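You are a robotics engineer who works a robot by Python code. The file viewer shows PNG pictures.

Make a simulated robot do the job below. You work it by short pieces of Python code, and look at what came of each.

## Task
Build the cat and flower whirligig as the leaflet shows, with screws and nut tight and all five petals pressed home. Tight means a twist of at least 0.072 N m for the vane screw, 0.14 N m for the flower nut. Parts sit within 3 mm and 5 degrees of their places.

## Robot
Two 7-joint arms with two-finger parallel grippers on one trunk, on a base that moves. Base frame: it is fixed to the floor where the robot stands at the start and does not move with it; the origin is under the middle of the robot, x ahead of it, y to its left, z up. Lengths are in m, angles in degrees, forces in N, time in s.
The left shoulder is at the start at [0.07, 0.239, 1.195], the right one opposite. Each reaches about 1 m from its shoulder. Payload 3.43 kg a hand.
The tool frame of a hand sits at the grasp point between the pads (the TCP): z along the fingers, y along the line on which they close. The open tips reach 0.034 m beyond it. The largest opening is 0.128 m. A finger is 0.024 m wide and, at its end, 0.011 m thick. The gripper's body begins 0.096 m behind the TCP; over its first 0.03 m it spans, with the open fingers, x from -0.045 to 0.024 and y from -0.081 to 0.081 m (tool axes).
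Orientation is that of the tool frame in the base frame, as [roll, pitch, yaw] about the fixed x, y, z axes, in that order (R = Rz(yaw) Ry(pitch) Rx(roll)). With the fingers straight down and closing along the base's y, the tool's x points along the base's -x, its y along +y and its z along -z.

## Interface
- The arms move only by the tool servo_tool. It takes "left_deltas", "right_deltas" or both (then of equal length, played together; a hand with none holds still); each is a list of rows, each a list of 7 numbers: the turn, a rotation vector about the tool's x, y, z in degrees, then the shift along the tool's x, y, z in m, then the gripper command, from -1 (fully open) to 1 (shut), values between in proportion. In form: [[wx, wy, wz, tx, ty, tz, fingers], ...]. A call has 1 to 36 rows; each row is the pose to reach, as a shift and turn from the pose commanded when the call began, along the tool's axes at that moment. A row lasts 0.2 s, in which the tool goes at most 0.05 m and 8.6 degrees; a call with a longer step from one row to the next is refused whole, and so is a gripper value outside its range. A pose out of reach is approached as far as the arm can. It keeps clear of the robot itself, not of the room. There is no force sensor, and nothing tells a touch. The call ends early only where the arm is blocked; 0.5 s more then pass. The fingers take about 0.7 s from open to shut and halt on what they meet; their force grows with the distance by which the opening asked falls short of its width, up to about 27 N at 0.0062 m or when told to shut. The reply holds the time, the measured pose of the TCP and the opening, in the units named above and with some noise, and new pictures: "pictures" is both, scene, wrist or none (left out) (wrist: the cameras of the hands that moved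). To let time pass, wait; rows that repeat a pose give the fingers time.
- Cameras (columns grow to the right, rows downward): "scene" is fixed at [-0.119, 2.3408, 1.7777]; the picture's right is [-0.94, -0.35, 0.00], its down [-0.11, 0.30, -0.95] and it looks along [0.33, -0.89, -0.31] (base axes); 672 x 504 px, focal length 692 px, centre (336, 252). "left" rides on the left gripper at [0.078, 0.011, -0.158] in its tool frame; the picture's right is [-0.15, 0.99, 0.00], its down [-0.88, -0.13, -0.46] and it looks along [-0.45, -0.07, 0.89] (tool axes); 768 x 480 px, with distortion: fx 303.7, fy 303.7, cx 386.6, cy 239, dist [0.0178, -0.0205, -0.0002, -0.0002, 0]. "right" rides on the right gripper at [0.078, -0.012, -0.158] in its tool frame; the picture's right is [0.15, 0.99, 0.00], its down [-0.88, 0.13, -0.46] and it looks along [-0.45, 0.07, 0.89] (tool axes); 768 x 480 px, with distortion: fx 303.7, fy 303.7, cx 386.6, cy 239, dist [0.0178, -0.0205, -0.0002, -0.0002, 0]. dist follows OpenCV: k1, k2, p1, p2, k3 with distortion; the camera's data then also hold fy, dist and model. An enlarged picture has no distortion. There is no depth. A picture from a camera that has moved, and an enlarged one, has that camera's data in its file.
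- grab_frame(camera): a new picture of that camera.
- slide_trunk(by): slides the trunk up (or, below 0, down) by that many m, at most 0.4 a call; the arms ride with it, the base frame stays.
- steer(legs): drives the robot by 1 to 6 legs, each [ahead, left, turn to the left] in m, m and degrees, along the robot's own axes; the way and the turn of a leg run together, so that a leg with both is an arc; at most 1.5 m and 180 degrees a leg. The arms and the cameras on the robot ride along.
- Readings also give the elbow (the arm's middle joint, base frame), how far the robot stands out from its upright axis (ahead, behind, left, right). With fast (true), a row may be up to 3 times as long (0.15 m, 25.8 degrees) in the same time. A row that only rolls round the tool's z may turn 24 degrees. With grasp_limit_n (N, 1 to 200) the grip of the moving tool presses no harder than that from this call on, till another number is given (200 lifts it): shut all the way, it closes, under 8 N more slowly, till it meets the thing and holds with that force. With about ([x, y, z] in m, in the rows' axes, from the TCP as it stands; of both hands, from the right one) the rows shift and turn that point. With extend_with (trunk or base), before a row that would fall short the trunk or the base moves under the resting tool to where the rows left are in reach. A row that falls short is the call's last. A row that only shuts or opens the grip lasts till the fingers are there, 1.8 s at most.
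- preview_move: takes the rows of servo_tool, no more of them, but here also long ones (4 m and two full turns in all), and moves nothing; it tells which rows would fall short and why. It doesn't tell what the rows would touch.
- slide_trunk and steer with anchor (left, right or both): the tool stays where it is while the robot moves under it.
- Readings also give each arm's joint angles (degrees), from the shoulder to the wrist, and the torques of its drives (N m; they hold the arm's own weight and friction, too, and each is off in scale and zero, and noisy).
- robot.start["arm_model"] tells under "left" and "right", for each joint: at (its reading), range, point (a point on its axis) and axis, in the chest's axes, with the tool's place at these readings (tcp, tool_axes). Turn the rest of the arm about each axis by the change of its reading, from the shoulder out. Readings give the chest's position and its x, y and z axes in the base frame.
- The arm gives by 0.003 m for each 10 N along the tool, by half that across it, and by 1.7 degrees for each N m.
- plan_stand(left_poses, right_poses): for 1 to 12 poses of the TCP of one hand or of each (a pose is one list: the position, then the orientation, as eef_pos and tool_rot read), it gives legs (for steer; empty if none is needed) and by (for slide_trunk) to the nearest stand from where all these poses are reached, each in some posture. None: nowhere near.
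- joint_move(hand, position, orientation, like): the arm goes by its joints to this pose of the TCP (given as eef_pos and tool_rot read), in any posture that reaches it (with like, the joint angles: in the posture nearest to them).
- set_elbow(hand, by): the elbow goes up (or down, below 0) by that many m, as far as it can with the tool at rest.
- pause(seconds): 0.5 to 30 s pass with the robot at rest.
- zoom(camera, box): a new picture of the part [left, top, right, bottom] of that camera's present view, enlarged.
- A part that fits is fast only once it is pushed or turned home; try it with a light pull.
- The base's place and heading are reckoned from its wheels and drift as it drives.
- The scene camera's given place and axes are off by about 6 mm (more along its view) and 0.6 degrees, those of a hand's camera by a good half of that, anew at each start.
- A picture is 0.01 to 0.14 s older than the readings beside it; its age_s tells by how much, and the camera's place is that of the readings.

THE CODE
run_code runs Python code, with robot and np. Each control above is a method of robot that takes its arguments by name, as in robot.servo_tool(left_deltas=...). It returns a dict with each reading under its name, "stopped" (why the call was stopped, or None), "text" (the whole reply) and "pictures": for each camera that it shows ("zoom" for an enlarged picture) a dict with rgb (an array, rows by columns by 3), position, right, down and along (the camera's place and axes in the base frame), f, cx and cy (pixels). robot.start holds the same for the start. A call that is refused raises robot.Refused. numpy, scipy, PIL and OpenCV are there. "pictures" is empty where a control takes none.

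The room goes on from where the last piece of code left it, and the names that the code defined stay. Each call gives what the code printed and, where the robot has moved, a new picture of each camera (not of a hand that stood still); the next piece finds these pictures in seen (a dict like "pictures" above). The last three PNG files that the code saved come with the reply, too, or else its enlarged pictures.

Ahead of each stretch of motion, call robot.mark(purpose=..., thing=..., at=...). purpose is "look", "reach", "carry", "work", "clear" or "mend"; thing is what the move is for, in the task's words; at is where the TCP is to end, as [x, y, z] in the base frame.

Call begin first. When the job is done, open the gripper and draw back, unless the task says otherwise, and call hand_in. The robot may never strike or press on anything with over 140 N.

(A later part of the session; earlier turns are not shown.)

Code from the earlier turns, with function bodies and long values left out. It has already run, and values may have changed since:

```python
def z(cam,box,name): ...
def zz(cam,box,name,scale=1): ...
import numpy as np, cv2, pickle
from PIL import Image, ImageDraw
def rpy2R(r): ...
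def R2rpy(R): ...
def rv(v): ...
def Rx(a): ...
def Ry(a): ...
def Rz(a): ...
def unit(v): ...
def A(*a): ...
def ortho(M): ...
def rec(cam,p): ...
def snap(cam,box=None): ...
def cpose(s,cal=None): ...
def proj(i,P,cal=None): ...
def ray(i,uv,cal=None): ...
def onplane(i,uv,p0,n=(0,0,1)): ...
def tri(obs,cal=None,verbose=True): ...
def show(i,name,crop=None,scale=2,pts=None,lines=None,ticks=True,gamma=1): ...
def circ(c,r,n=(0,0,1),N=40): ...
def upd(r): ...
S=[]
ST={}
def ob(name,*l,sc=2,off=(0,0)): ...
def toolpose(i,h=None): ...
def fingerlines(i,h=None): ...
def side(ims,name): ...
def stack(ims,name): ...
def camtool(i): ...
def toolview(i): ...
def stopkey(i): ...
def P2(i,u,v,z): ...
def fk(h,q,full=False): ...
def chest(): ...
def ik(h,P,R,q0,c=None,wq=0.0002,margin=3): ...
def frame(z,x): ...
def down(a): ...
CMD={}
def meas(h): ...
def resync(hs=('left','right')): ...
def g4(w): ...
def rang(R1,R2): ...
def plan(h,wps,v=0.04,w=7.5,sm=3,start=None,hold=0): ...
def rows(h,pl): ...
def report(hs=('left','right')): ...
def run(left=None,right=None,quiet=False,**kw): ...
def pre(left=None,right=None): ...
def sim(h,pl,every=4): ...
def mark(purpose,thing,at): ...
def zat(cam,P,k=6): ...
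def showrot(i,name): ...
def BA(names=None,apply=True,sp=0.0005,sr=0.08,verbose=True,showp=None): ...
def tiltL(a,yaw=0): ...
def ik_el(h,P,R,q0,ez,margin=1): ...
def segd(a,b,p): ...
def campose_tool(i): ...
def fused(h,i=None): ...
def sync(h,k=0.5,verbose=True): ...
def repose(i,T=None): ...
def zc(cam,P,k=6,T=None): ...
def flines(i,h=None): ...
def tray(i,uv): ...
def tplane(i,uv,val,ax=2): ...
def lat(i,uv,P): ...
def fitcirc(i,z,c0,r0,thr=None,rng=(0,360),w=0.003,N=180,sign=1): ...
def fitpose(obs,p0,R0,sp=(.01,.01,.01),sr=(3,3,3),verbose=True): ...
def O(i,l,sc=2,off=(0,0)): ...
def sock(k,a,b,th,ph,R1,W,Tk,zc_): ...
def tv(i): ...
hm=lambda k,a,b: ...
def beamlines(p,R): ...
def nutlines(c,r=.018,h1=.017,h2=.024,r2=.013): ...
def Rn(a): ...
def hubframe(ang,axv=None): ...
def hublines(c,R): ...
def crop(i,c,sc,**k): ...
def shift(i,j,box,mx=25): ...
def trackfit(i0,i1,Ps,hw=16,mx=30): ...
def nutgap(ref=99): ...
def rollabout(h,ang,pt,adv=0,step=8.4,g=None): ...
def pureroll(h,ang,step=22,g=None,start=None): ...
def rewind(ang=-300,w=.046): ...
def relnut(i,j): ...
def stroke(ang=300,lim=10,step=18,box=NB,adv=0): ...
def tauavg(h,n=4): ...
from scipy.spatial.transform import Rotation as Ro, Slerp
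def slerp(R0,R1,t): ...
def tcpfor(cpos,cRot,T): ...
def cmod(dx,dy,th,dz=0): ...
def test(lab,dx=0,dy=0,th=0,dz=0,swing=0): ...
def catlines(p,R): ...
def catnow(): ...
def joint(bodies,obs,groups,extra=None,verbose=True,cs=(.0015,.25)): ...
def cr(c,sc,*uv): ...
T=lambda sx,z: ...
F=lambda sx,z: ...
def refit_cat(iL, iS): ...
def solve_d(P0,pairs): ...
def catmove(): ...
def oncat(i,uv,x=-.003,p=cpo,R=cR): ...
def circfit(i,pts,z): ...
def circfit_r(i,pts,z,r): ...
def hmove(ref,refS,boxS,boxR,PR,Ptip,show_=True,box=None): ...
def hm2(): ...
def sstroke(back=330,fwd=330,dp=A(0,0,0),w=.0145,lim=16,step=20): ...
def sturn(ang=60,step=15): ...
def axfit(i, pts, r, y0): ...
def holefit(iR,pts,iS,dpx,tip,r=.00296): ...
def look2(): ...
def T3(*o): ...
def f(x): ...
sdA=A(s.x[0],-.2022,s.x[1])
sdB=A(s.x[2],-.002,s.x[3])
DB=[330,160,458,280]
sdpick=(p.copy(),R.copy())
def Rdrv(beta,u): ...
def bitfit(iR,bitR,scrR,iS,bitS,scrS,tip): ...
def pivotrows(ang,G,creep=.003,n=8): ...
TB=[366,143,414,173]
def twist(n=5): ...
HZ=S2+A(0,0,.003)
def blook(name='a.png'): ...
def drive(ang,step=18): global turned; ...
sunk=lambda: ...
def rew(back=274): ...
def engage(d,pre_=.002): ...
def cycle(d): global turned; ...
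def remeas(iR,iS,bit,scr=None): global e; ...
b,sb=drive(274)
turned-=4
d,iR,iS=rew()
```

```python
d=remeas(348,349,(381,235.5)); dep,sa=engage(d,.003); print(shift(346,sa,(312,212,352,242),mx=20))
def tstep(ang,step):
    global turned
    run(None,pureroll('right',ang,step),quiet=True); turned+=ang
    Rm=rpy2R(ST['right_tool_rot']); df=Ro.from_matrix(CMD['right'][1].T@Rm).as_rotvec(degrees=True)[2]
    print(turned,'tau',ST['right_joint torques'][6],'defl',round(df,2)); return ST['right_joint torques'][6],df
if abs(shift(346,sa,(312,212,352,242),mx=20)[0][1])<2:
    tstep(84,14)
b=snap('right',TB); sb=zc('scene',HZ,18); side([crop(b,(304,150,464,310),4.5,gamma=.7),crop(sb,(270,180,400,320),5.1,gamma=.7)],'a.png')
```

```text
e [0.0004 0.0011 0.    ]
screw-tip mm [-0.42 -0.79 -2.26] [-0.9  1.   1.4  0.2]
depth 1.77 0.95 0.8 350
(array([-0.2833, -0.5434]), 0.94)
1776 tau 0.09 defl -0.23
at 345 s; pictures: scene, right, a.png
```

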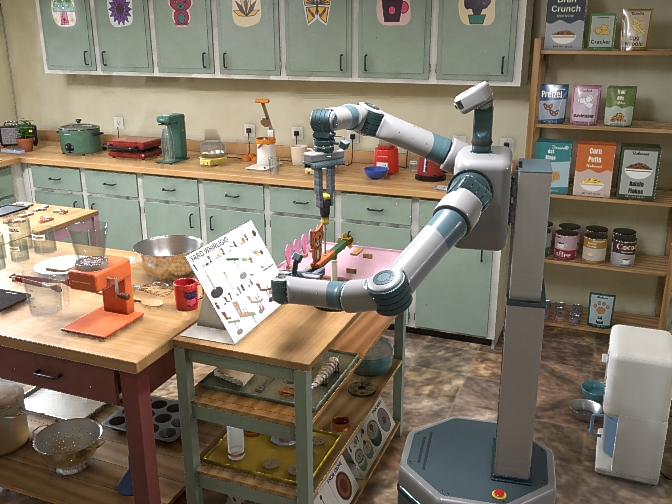

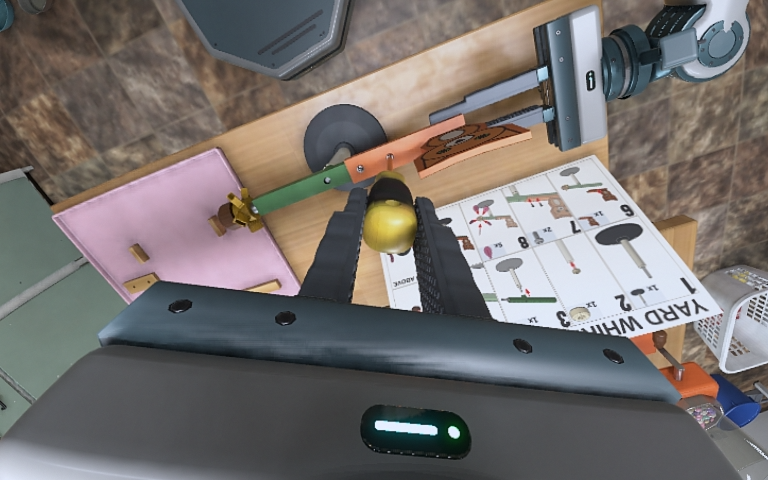

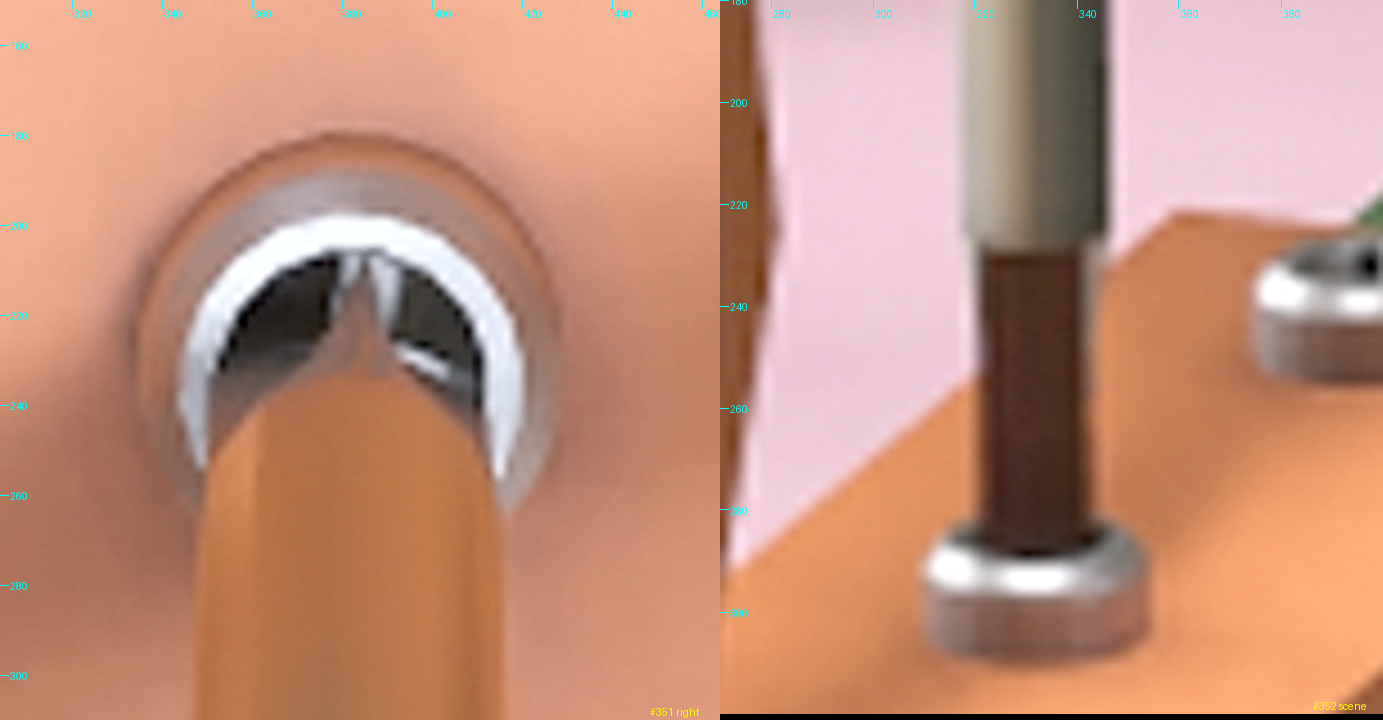

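```python
for k in range(6):
    t,df=tstep(12,6)
    if t>.2 or df<-.5: break
print(twist(5)); report(['right'])
b=snap('right',TB); sb=zc('scene',HZ,18); side([crop(b,(304,150,464,310),4.5,gamma=.7),crop(sb,(270,180,400,320),5.1,gamma=.7)],'a.png')
```

```text
1788 tau 0.06 defl -0.23
1800 tau 0.13 defl -0.33
1812 tau 0.23 defl -0.53
(np.float64(0.157), array([-0.05,  0.3 , -0.43]))
R [0.6448 0.3471 1.2595] err mm [-0.7 -0.8  3.7] deg [0.3  0.07 0.53] gap 0.0314 
   q [116.8, -7.0, -92.9, 76.0, -62.6, 90.2, -26.0] tau [24.46, 4.35, 4.95, -2.99, -0.16, 0.12, 0.23]
at 350 s; pictures: scene, right, a.png
```

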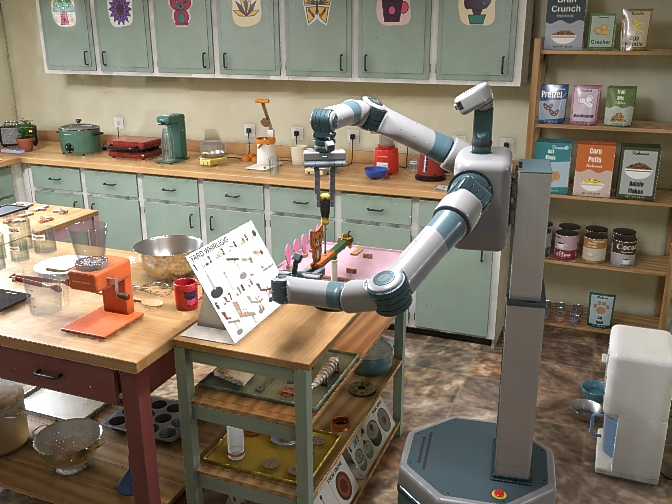

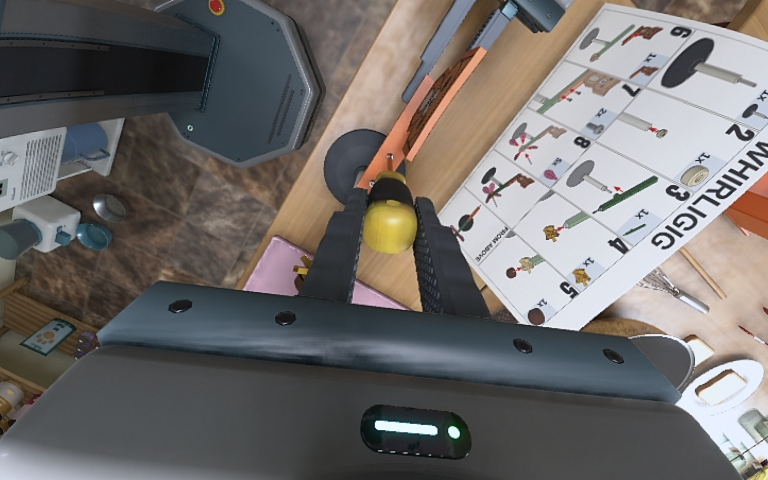

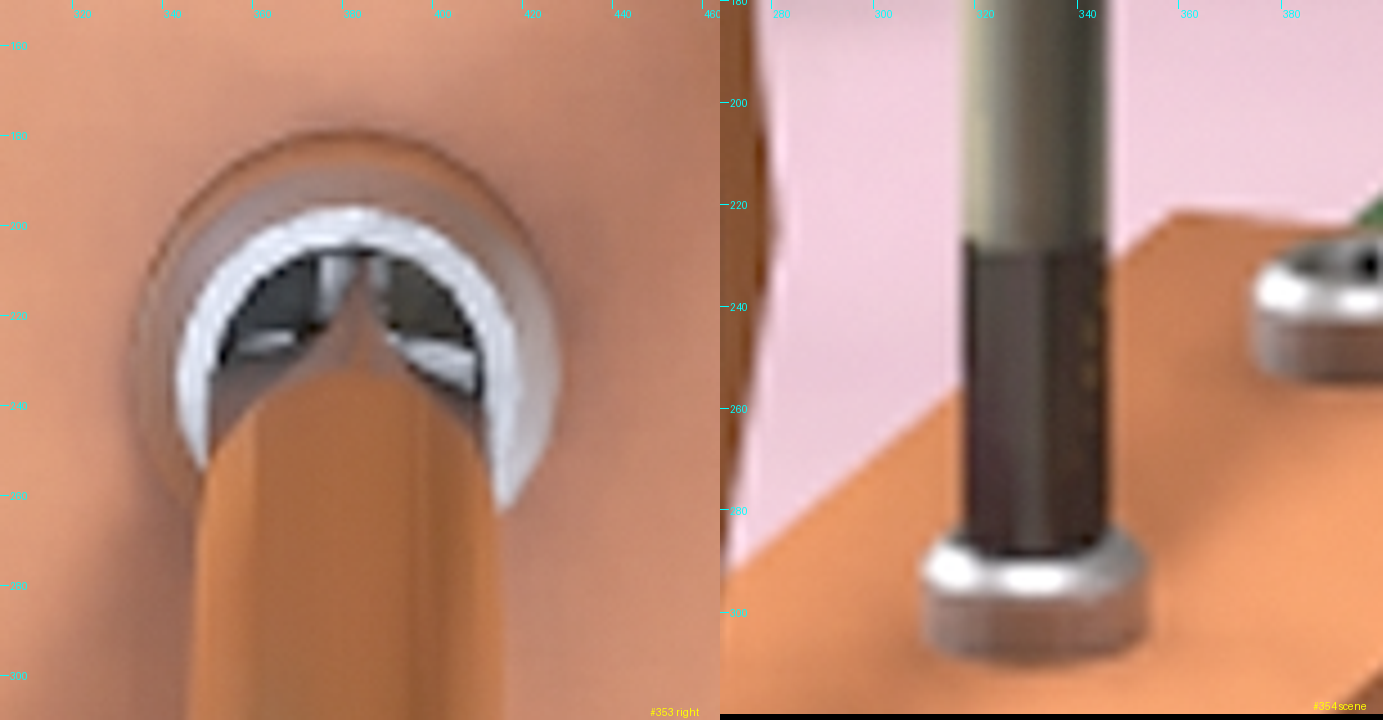

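```python
tstep(10,5); print(twist(5))
b=snap('right',TB); sb=zc('scene',HZ,18); h=snap('right',[340,140,450,250]); print(shift(354,sb,(312,212,352,242),mx=20))
side([crop(b,(304,150,464,310),3.6,gamma=.7),crop(sb,(270,180,400,320),4,gamma=.7),crop(h,(150,0,620,480),1.2,gamma=.7)],'a.png'); print(b,sb,h)
```

```text
1822 tau 0.14 defl -0.53
(np.float64(0.188), array([ 0.05,  0.41, -0.33]))
(array([ 0.0002, -0.0239]), 0.99)
355 356 357
at 354 s; pictures: scene, right, a.png
```

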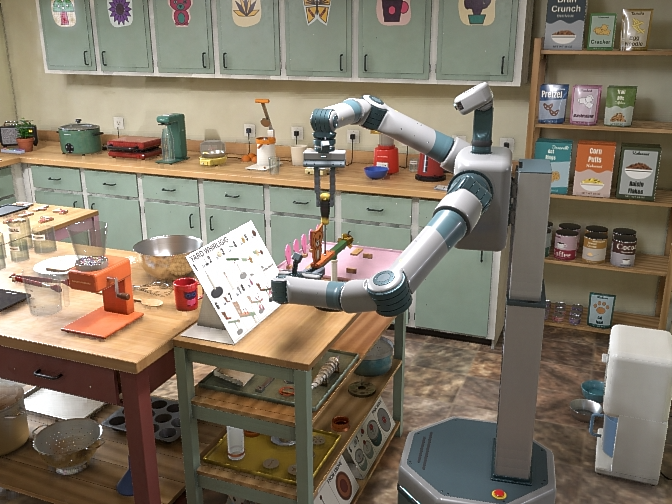

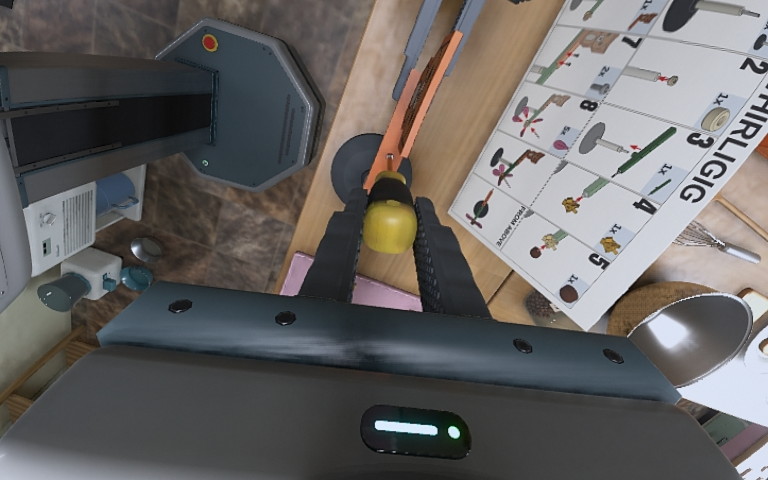

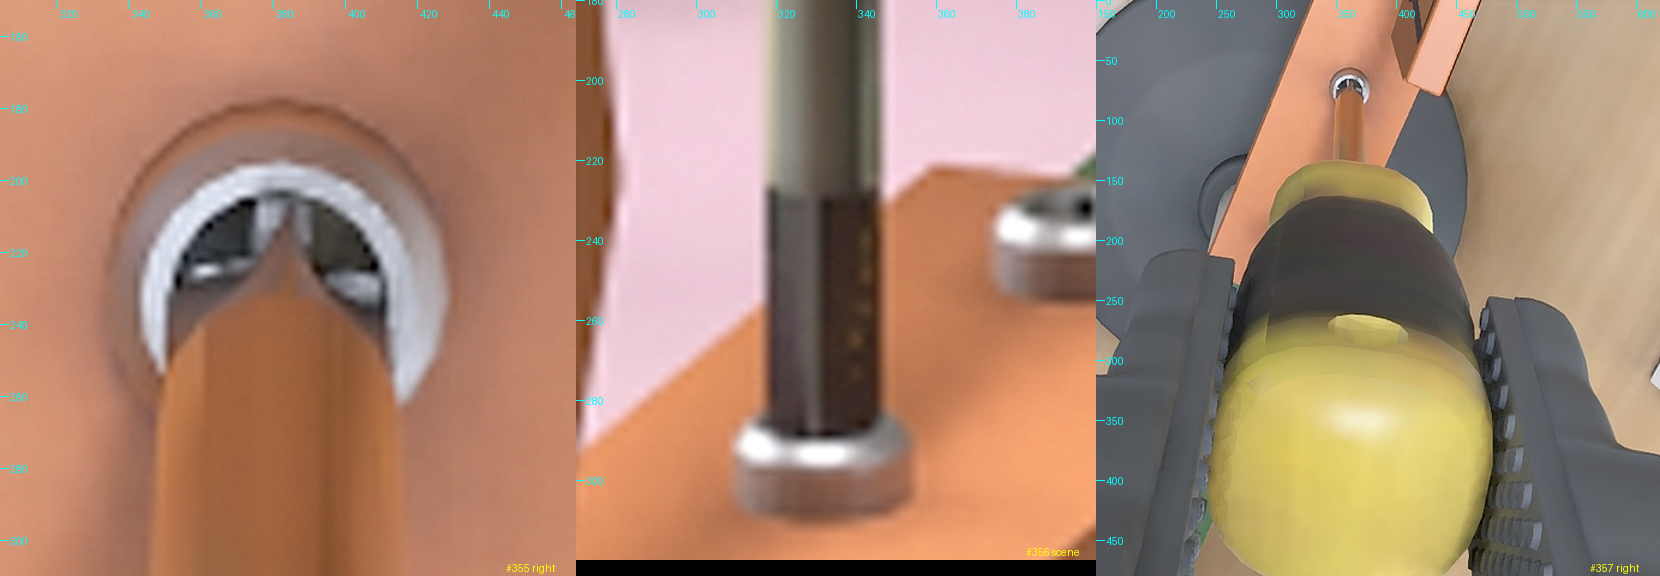

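```python
tstep(14,7); print(twist(5))
b=snap('right',TB); sb=zc('scene',HZ,18); h=snap('right',[340,140,450,250]); print(shift(354,sb,(312,212,352,242),mx=20),shift(357,h,(330,250,430,300)))
side([crop(b,(304,150,464,310),3.6,gamma=.7),crop(sb,(270,180,400,320),4,gamma=.7)],'a.png'); print(b,sb,h); report(['right'])
```

```text
1836 tau 0.2 defl -0.53
(np.float64(0.288), array([ 0.25,  0.22, -0.43]))
(array([-0.3241,  0.1799]), 0.96) (array([-0.0525, -0.0275]), 0.99)
358 359 360
R [0.6448 0.3474 1.2594] err mm [-0.7 -0.5  3.6] deg [0.22 0.25 0.53] gap 0.0314 
   q [118.8, -7.2, -95.7, 75.8, -59.9, 88.1, -3.4] tau [24.56, 4.77, 5.26, -4.4, -0.2, 0.26, 0.2]
at 357 s; pictures: scene, right, a.png
```

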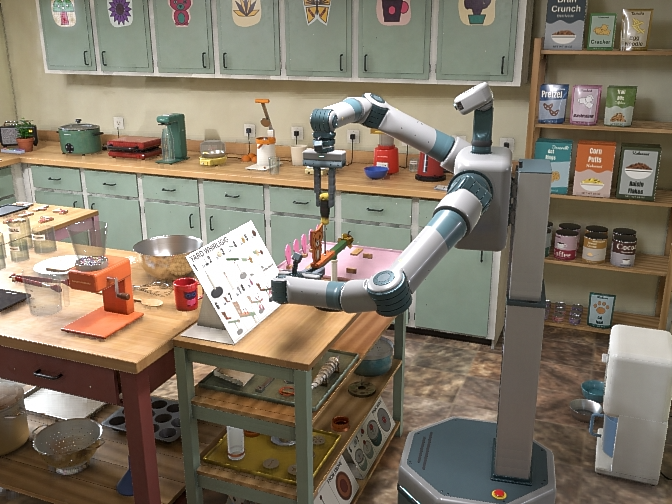

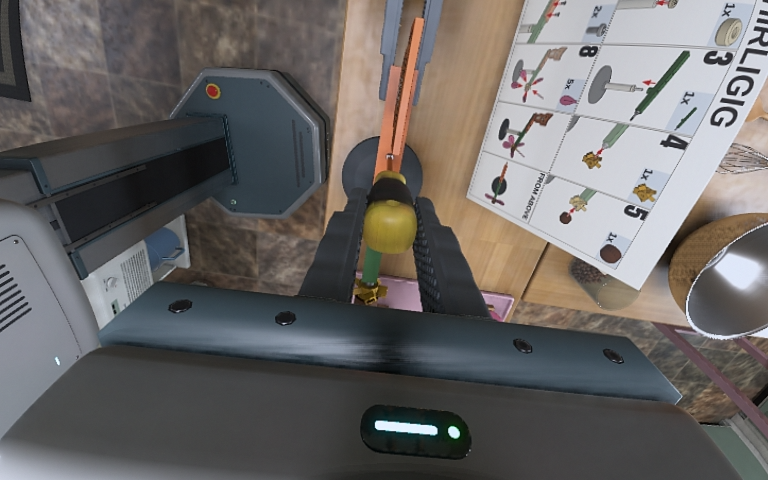

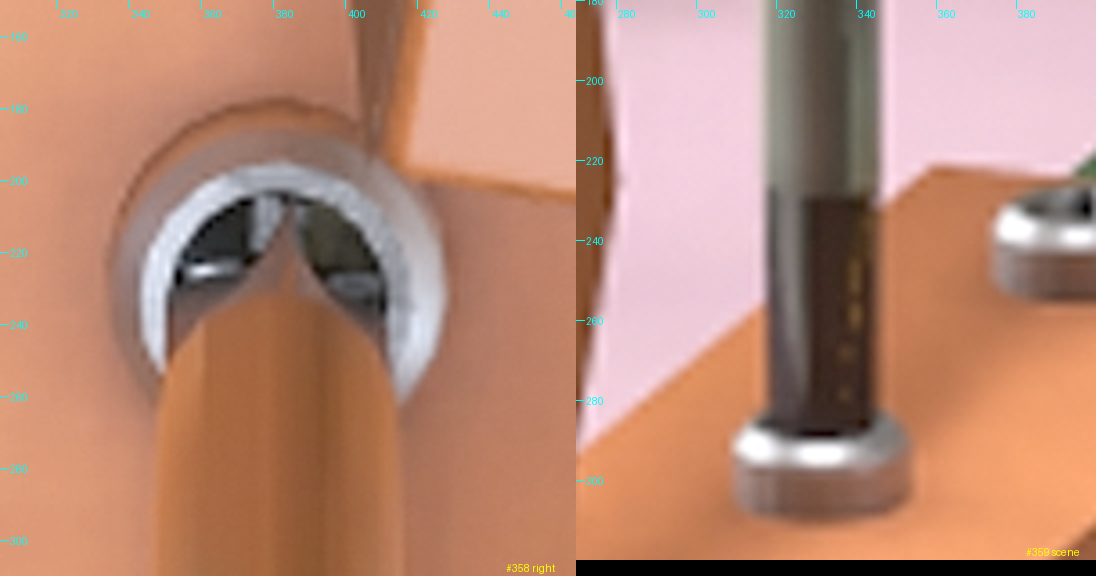

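```python
p,R=CMD['right']; p=p+A(0,0,.0018); R=R@Rz(-3)
run(None,[(p,R,1.0)],quiet=True)
mark('carry','screwdriver',sdpick[0])
rows_=pivotrows(46,A(-.0012,0,.0245),creep=.001)
run(None,[(p,R,1.0)]+rows_,quiet=True,grasp_limit_n=8); report(['right'])
j=snap('right',DB); repose(j); sb=zc('scene',HZ,18); k=zc('scene',A(.645,.349,1.17),6); print(shift(359,sb,(312,212,352,242),mx=20),j,sb,k)
side([crop(280,(150,0,620,480),1.3,gamma=.7),crop(j,(150,0,620,480),1.3,gamma=.7),crop(k,(236,0,436,504),1.25)],'a.png')
```

```text
R [0.6447 0.3291 1.2516] err mm [-1.7 -0.9  1.6] deg [-0.57 -0.22 -0.01] gap 0.0316 
   q [105.2, 18.5, -88.6, 107.4, -77.2, 46.0, 3.4] tau [26.41, 1.44, 9.85, -1.97, 0.07, -0.91, 0.12]
(array([ 0.9734, -0.98  ]), 0.98) 361 362 363
at 360 s; pictures: scene, right, a.png
```

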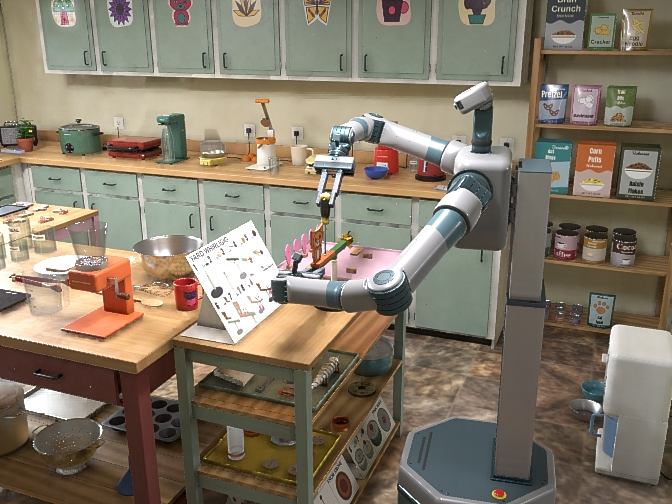

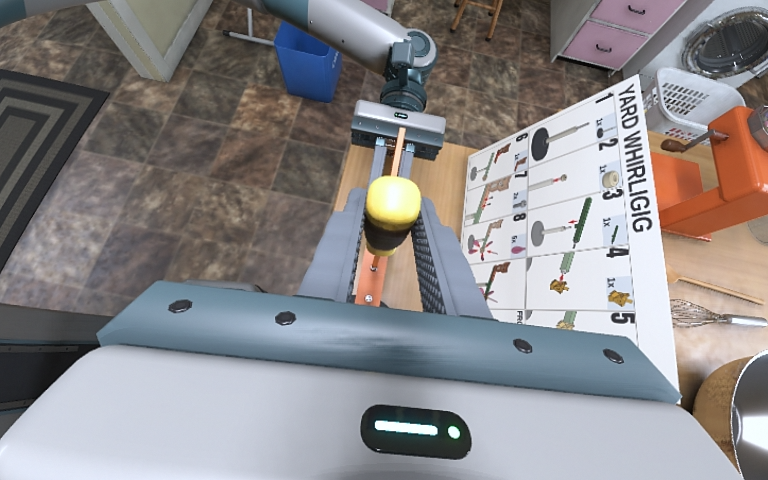

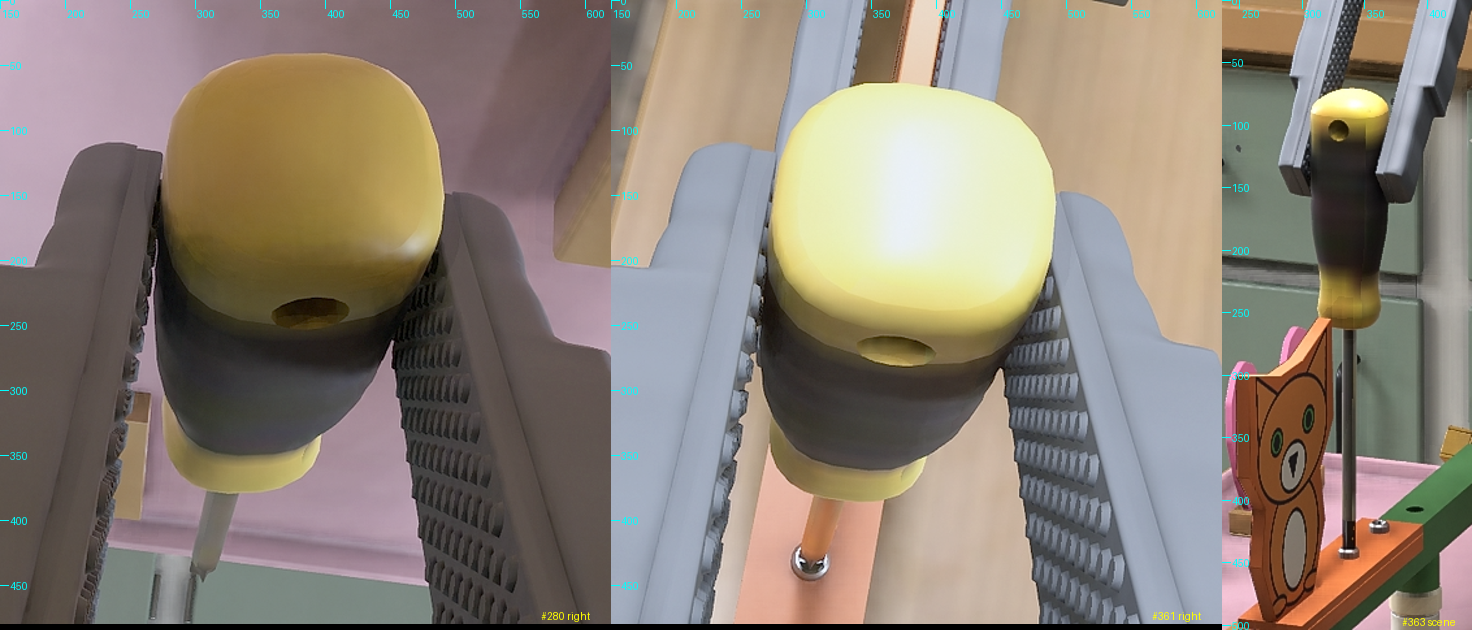

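```python
pm,Rm=meas('right')
top=Rm.T@(A(.6448,.349,1.0665)-pm); print(top)
u0=Rm.T@A(0,0,-1.)
o,d=tray(361,(303,433)); topT=o+d*((top-o)@u0)/(d@u0); tipT2=topT+u0*.003
o,d=tray(361,(383,166)); rear2=o+d*((tipT2-u0*.2-o)@u0)/(d@u0); u2=unit(tipT2-rear2); print(tipT2,rear2,u2)
def Rfor(u_tool,u_w,yw):
    y=unit(A(0,1,0)-u_tool*u_tool[1]); Mt=np.c_[np.cross(y,u_tool),y,u_tool]; y2=unit(yw-u_w*(yw@u_w)); return np.c_[np.cross(y2,u_w),y2,u_w]@Mt.T
sdA2=sdA+A(0,0,.0005); sdB2=sdB+A(0,0,.0028); uw=unit(sdA2-sdB2)
Rput=Rfor(u2,uw,A(1,0,0)); pput=sdA2-Rput@tipT2; print(pput,sdpick[0],Rput,[np.round(pput+Rput@A(x,0,.0336),4) for x in(.012,-.012)],'camera',pput+Rput@A(.078,-.012,-.158))
p,R=CMD['right']
wps=[dict(p=p+A(0,0,.016),R=R,v=.008),dict(p=p+A(.035,-.05,.03),R=R),dict(p=A(.74,.12,1.25),R=slerp(R,Rput,.22)),dict(p=A(.778,.0,1.09),R=slerp(R,Rput,.68)),dict(p=pput+A(0,0,.04),R=Rput),dict(p=pput+A(0,0,.008),R=Rput,v=.015)]
pl=plan('right',wps); print(len(pl)); sim('right',pl,every=4); pre(None,pl); print(np.round([q+Rr@tipT2 for q,Rr,_ in pl[::2]],3))
```

```text
[-0.1178  0.0007  0.1441]
[-0.1214  0.0003  0.1447] [ 0.0178 -0.0005  0.0011] [-0.6958  0.0036  0.7182]
[ 0.7855 -0.0156  0.8998] [ 0.7857 -0.0129  0.9025] [[ 0.0307  0.999  -0.0317]
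 [ 0.7513 -0.044  -0.6585]
 [-0.6592 -0.0036 -0.7519]] [array([ 0.7848, -0.0287,  0.8666]), array([ 0.784 , -0.0468,  0.8824])] camera [0.7809 0.1475 0.9672]
23
0 [0.646 0.33  1.251] [104.  19. -88. 107. -77.  46.   2.] 0.000 0.0 [ 0.65 -0.18  1.4 ]
4 [0.674 0.286 1.274] [104.  24. -86. 105. -71.  51.  -6.] 0.000 0.0 [ 0.64 -0.21  1.4 ]
8 [0.729 0.149 1.253] [107.  33. -88. 100. -64.  70. -18.] 0.000 0.0 [ 0.62 -0.28  1.4 ]
12 [0.762 0.05  1.157] [ 107.   31. -101.   97.  -73.   84.  -21.] 0.000 0.0 [ 0.62 -0.27  1.4 ]
16 [ 0.781 -0.007  1.025] [ 101.   20. -116.   90.  -86.   93.  -16.] 0.000 0.0 [ 0.65 -0.19  1.36]
20 [ 0.785 -0.016  0.917] [  90.   10. -125.   77.  -92.   96.  -15.] 0.000 0.0 [ 0.67 -0.11  1.28]
22 [ 0.785 -0.016  0.908] [  90.    9. -125.   76.  -92.   95.  -15.] 0.000 0.0 [ 0.67 -0.11  1.27]
23 rows: every row is in reach
[[ 0.645  0.35   1.063]
 [ 0.648  0.346  1.073]
 [ 0.673  0.302  1.085]
 [ 0.703  0.216  1.08 ]
 [ 0.729  0.115  1.067]
 [ 0.747  0.025  1.04 ]
 [ 0.76  -0.063  1.005]
 [ 0.771 -0.134  0.979]
 [ 0.776 -0.179  0.946]
 [ 0.777 -0.198  0.915]
 [ 0.777 -0.202  0.888]
 [ 0.777 -0.202  0.879]]
at 360 s; pictures: scene
```

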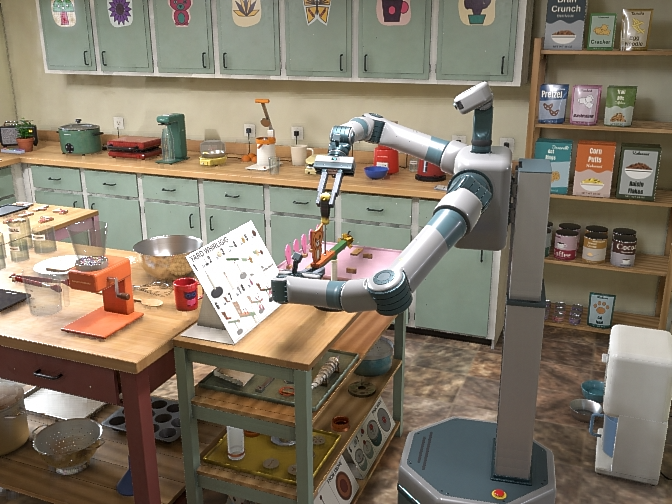

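```python
import inspect
mark('carry','screwdriver',pput)
r=run(None,pl,quiet=True,grasp_limit_n=200)
print(meas('right'))
i1=snap('right'); i2=zc('scene',A(0.783,-0.09,0.88),4)
print(i1,i2)
side([show(i1,None,scale=1.2),show(i2,None,scale=1.2)],'a.png')
```

```text
(array([ 0.7856, -0.0147,  0.9079]), array([[ 0.0304,  0.9991, -0.0297],
       [ 0.7564, -0.0424, -0.6528],
       [-0.6534, -0.0026, -0.757 ]]))
364 365
at 365 s; pictures: scene, right, a.png
```

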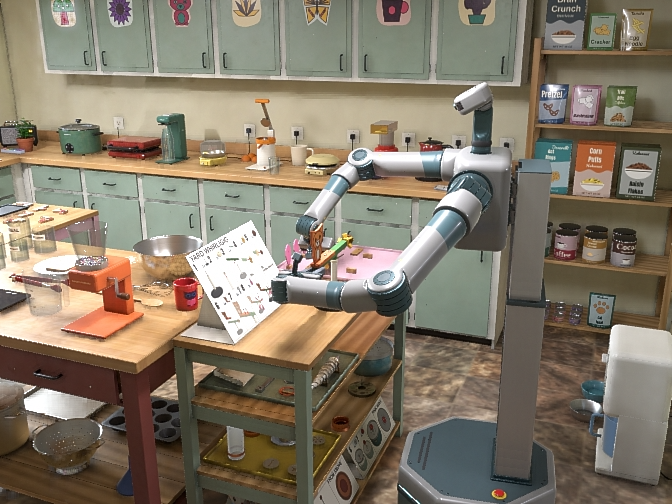

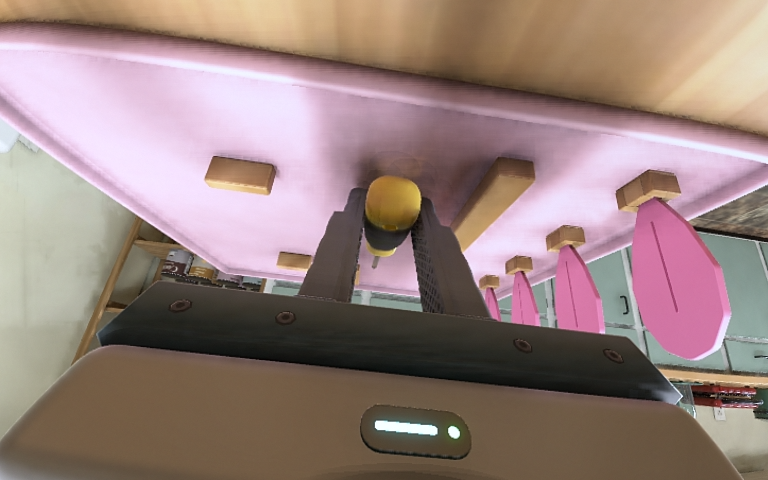

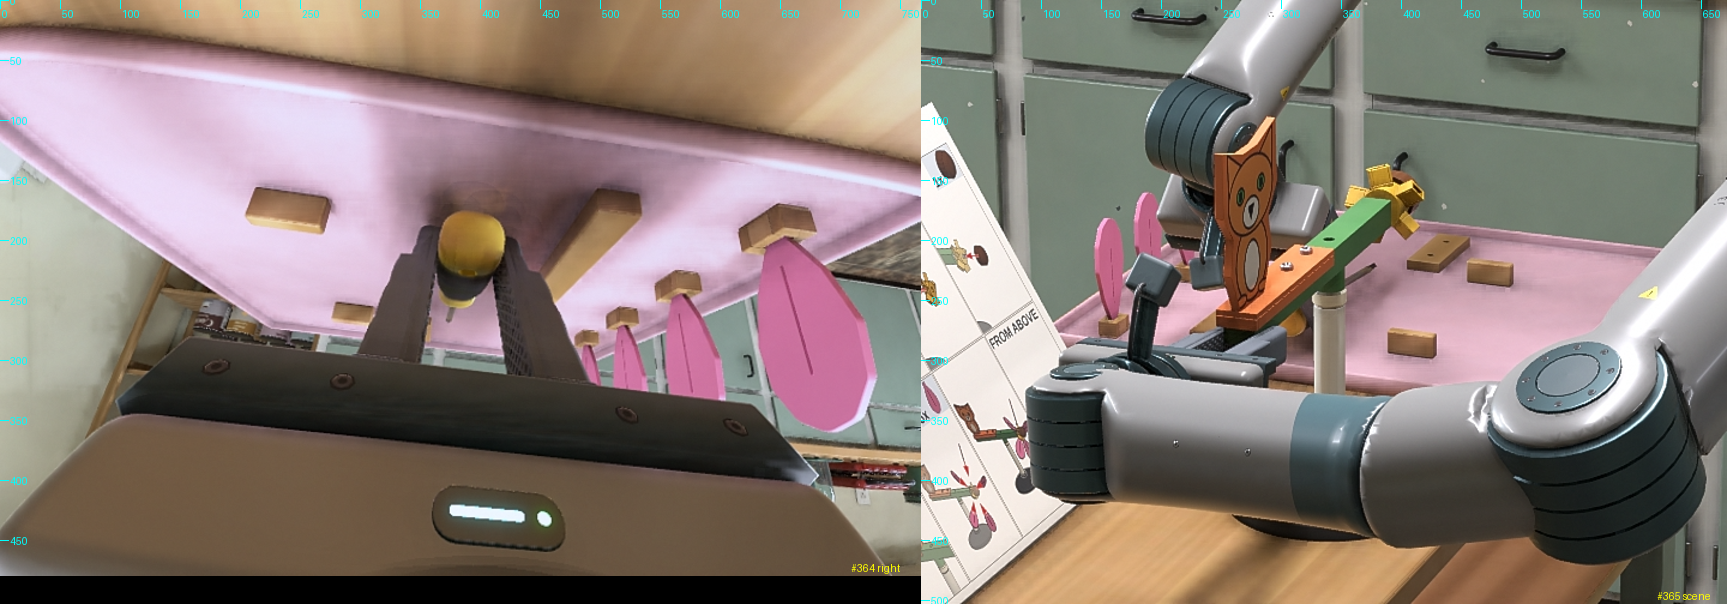

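```python
print(sdpick, pput, Rput, tipT2,u2)
p,R=CMD['right']
tip=pput+Rput@tipT2; print('tip at put',tip,'axis',Rput@u2)
print(S[278]['position'],S[364]['position'])
side([show(278,None,scale=1.2),show(364,None,scale=1.2)],'a.png')
```

```text
(array([ 0.7857, -0.0129,  0.9025]), array([[ 0.0312,  0.9992, -0.0262],
       [ 0.7654, -0.0407, -0.6423],
       [-0.6428, -0.    , -0.766 ]])) [ 0.7855 -0.0156  0.8998] [[ 0.0307  0.999  -0.0317]
 [ 0.7513 -0.044  -0.6585]
 [-0.6592 -0.0036 -0.7519]] [-0.1214  0.0003  0.1447] [-0.6958  0.0036  0.7182]
tip at put [ 0.7774 -0.2022  0.871 ] axis [-0.0406 -0.9959 -0.0814]
Traceback (most recent call last):
  File "code182", line 4, in <module>
    print(S[278]['position'],S[364]['position'])
          ~~~~~~^^^^^^^^^^^^
KeyError: 'position'
at 365 s; pictures: none, as the robot has not moved
```

```python
print(S[278].keys())
side([show(278,None,scale=1.2),show(364,None,scale=1.2)],'a.png')
```

```text
dict_keys(['cam', 'rgb', 'pos', 'R', 'f', 'cx', 'cy', 'dist', 'st', 'raw', 'T'])
at 365 s; pictures: a.png
```

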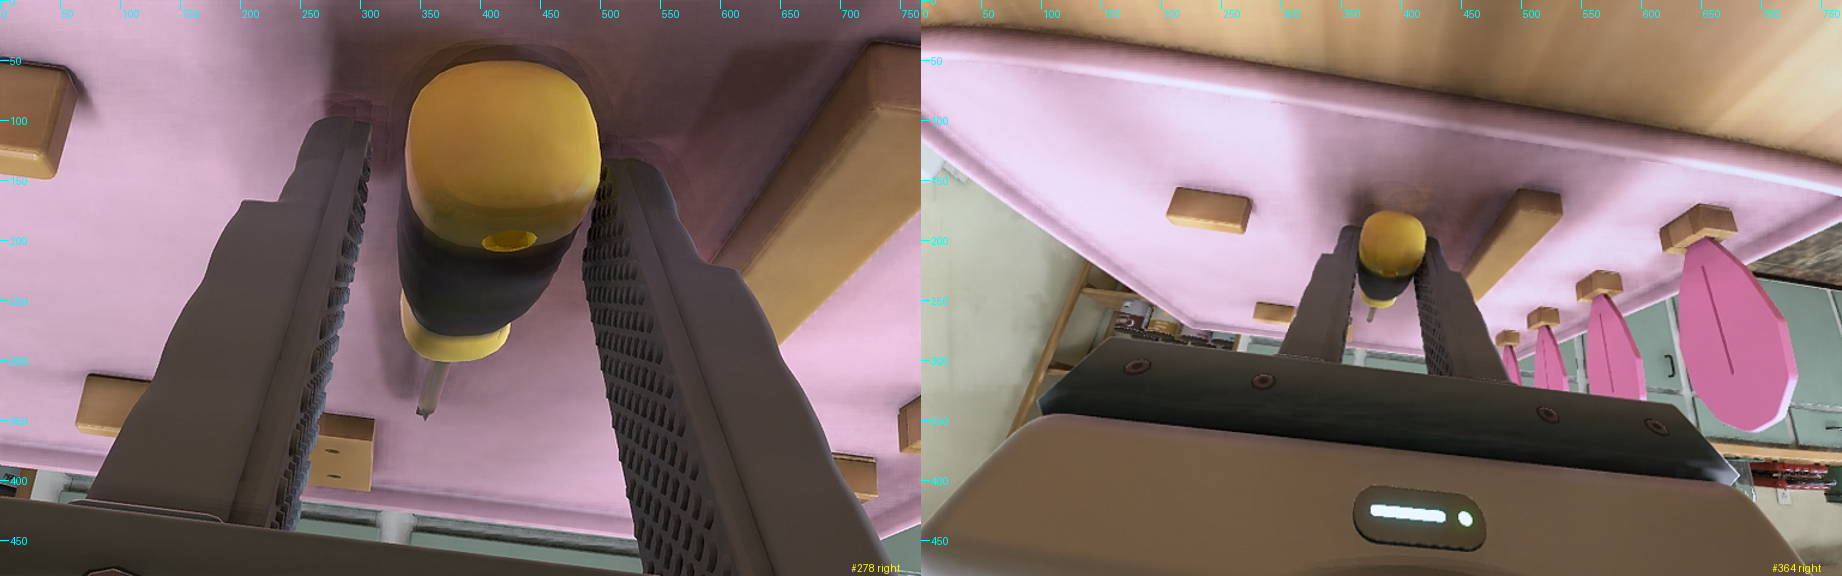

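```python
pl=plan('right',[dict(p=pput+A(0,0,0.001),R=Rput,g=1.0,v=0.004)])
r=run(None,pl,quiet=True)
print(meas('right')[0], ST.keys() if hasattr(ST,'keys') else ST)
i1=zc('right',A(0.785,-0.02,0.88),2.5); i2=zc('scene',A(0.78,-0.12,0.875),10)
side([show(i1,None,scale=1.2),show(i2,None,scale=1.2)],'a.png')
```

```text
[ 0.7857 -0.016   0.9004] dict_keys(['stopped', 't', 'left_eef_pos', 'left_tool_rot', 'left_finger_gap', 'left_joint angles', 'left_joint torques', 'left_elbow', 'right_eef_pos', 'right_tool_rot', 'right_finger_gap', 'right_joint angles', 'right_joint torques', 'right_elbow', 'trunk travel left (down, up)', 'robot x, y, heading', 'stands out', 'chest position', 'chest axes', "left joints allow a turn about the tool's z of", "right joints allow a turn about the tool's z of"])
at 367 s; pictures: scene, right, a.png
```

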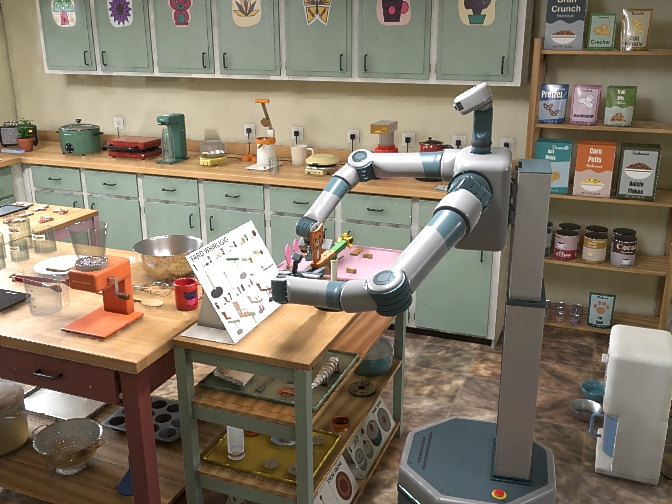

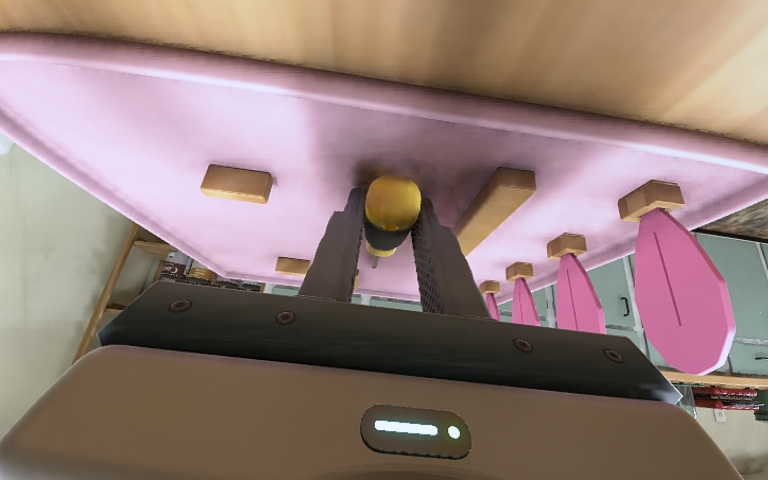

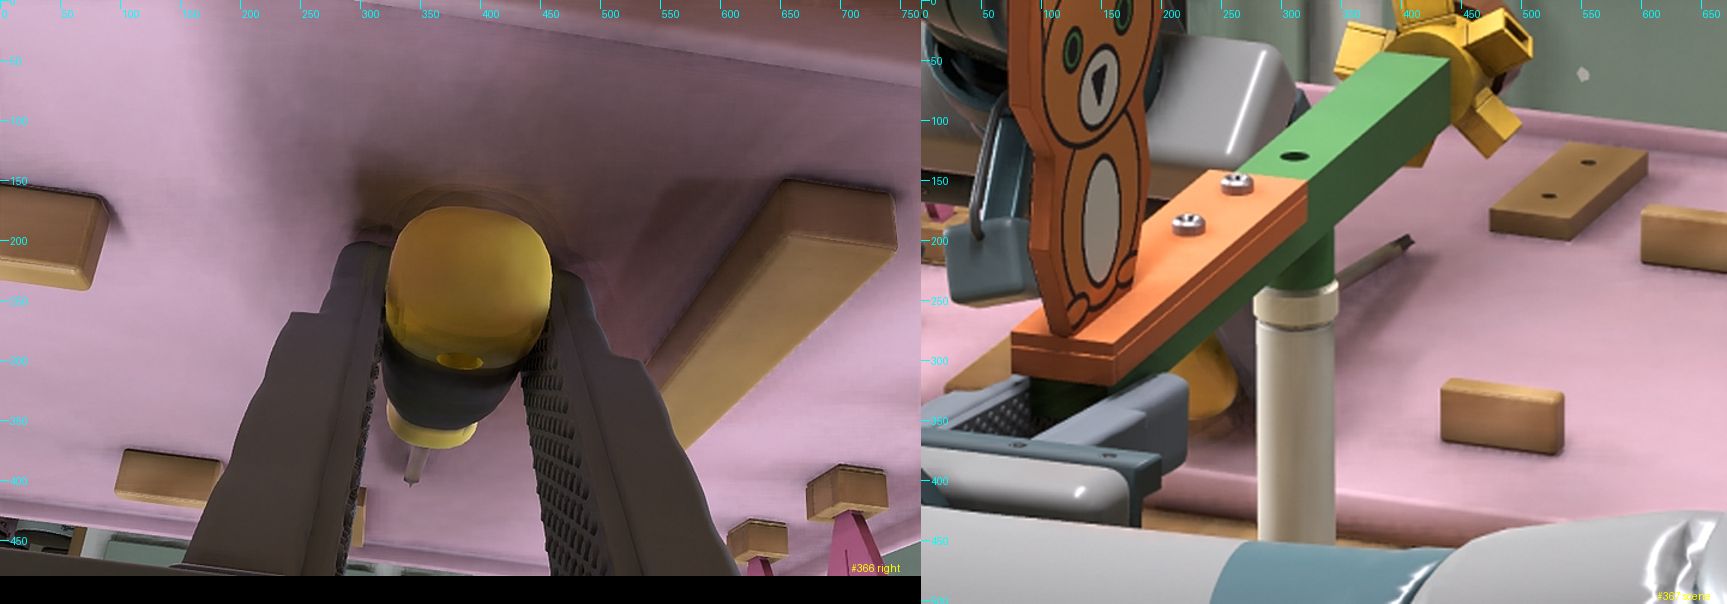

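```python
for i in range(0,30): print(i,S[i]['cam'],round(S[i]['f']),np.round(S[i]['pos'],3))
i3=zc('right',A(0.929,0.005,0.915),2.5)
i4=zc('scene',A(0.93,-0.03,0.92),12)
print(i3,i4)
side([show(i3,None,scale=1.2),show(i4,None,scale=1.2)],'a.png')
```

```text
0 scene 692 [-0.119  2.341  1.778]
1 left 304 [0.578 0.238 1.289]
2 right 304 [ 0.386 -0.253  1.35 ]
3 scene 4154 [-0.119  2.341  1.778]
4 scene 4154 [-0.119  2.341  1.778]
5 left 1695 [0.578 0.238 1.289]
6 left 1824 [0.578 0.238 1.289]
7 left 1826 [0.578 0.238 1.289]
8 left 1826 [0.578 0.238 1.289]
9 left 1403 [0.578 0.238 1.289]
10 right 1822 [ 0.386 -0.253  1.35 ]
11 right 1824 [ 0.386 -0.253  1.35 ]
12 right 1090 [ 0.386 -0.253  1.35 ]
13 left 1824 [0.578 0.238 1.289]
14 left 1824 [0.578 0.238 1.289]
15 right 1824 [ 0.386 -0.253  1.35 ]
16 right 1824 [ 0.386 -0.253  1.35 ]
17 left 1812 [0.578 0.238 1.289]
18 left 1657 [0.578 0.238 1.289]
19 right 1826 [ 0.386 -0.253  1.35 ]
20 right 1812 [ 0.386 -0.253  1.35 ]
21 left 591 [0.578 0.238 1.289]
22 left 1554 [0.719 0.342 1.289]
23 left 1668 [0.719 0.342 1.289]
24 left 1350 [0.719 0.342 1.289]
25 right 304 [ 0.527 -0.153  1.351]
26 right 1826 [ 0.527 -0.153  1.351]
27 right 1824 [ 0.527 -0.153  1.351]
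28 right 1734 [ 0.527 -0.153  1.351]
29 right 1824 [ 0.527 -0.153  1.351]
368 369
at 367 s; pictures: a.png
```

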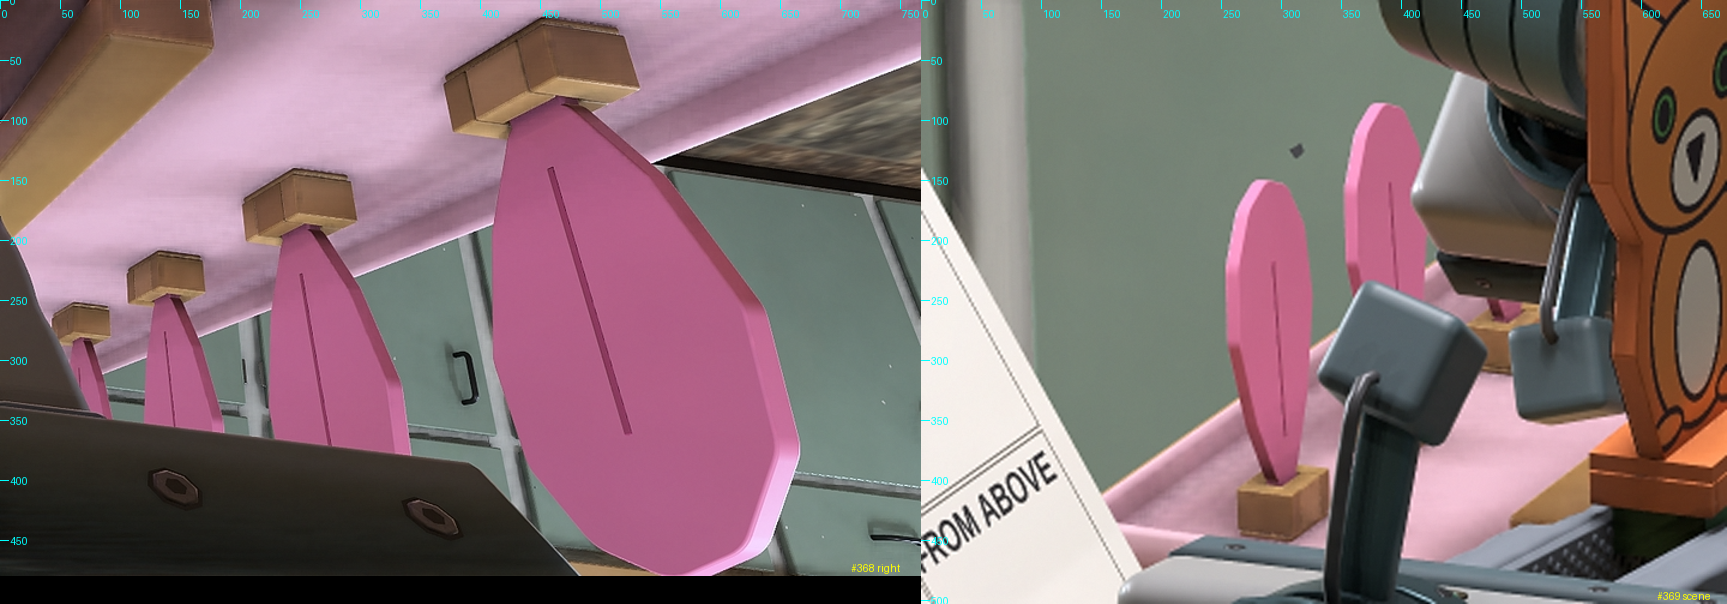

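```python
stack([ (lambda a,b:(side([a,b],'t.png'),Image.open('t.png').copy())[1])(show(i,None,scale=1.25),show(j,None,scale=1.25)) for i,j in ((5,6),(7,8))],'a.png')
stack([ (lambda a,b:(side([a,b],'t.png'),Image.open('t.png').copy())[1])(show(i,None,scale=1.25),show(j,None,scale=1.25)) for i,j in ((9,13),(14,17))],'b.png')
stack([ (lambda a,b:(side([a,b],'t.png'),Image.open('t.png').copy())[1])(show(i,None,scale=1.25),show(j,None,scale=1.25)) for i,j in ((21,22),(23,24))],'c.png')
import os; os.remove('t.png')
```

```text
at 367 s; pictures: a.png, b.png, c.png
```

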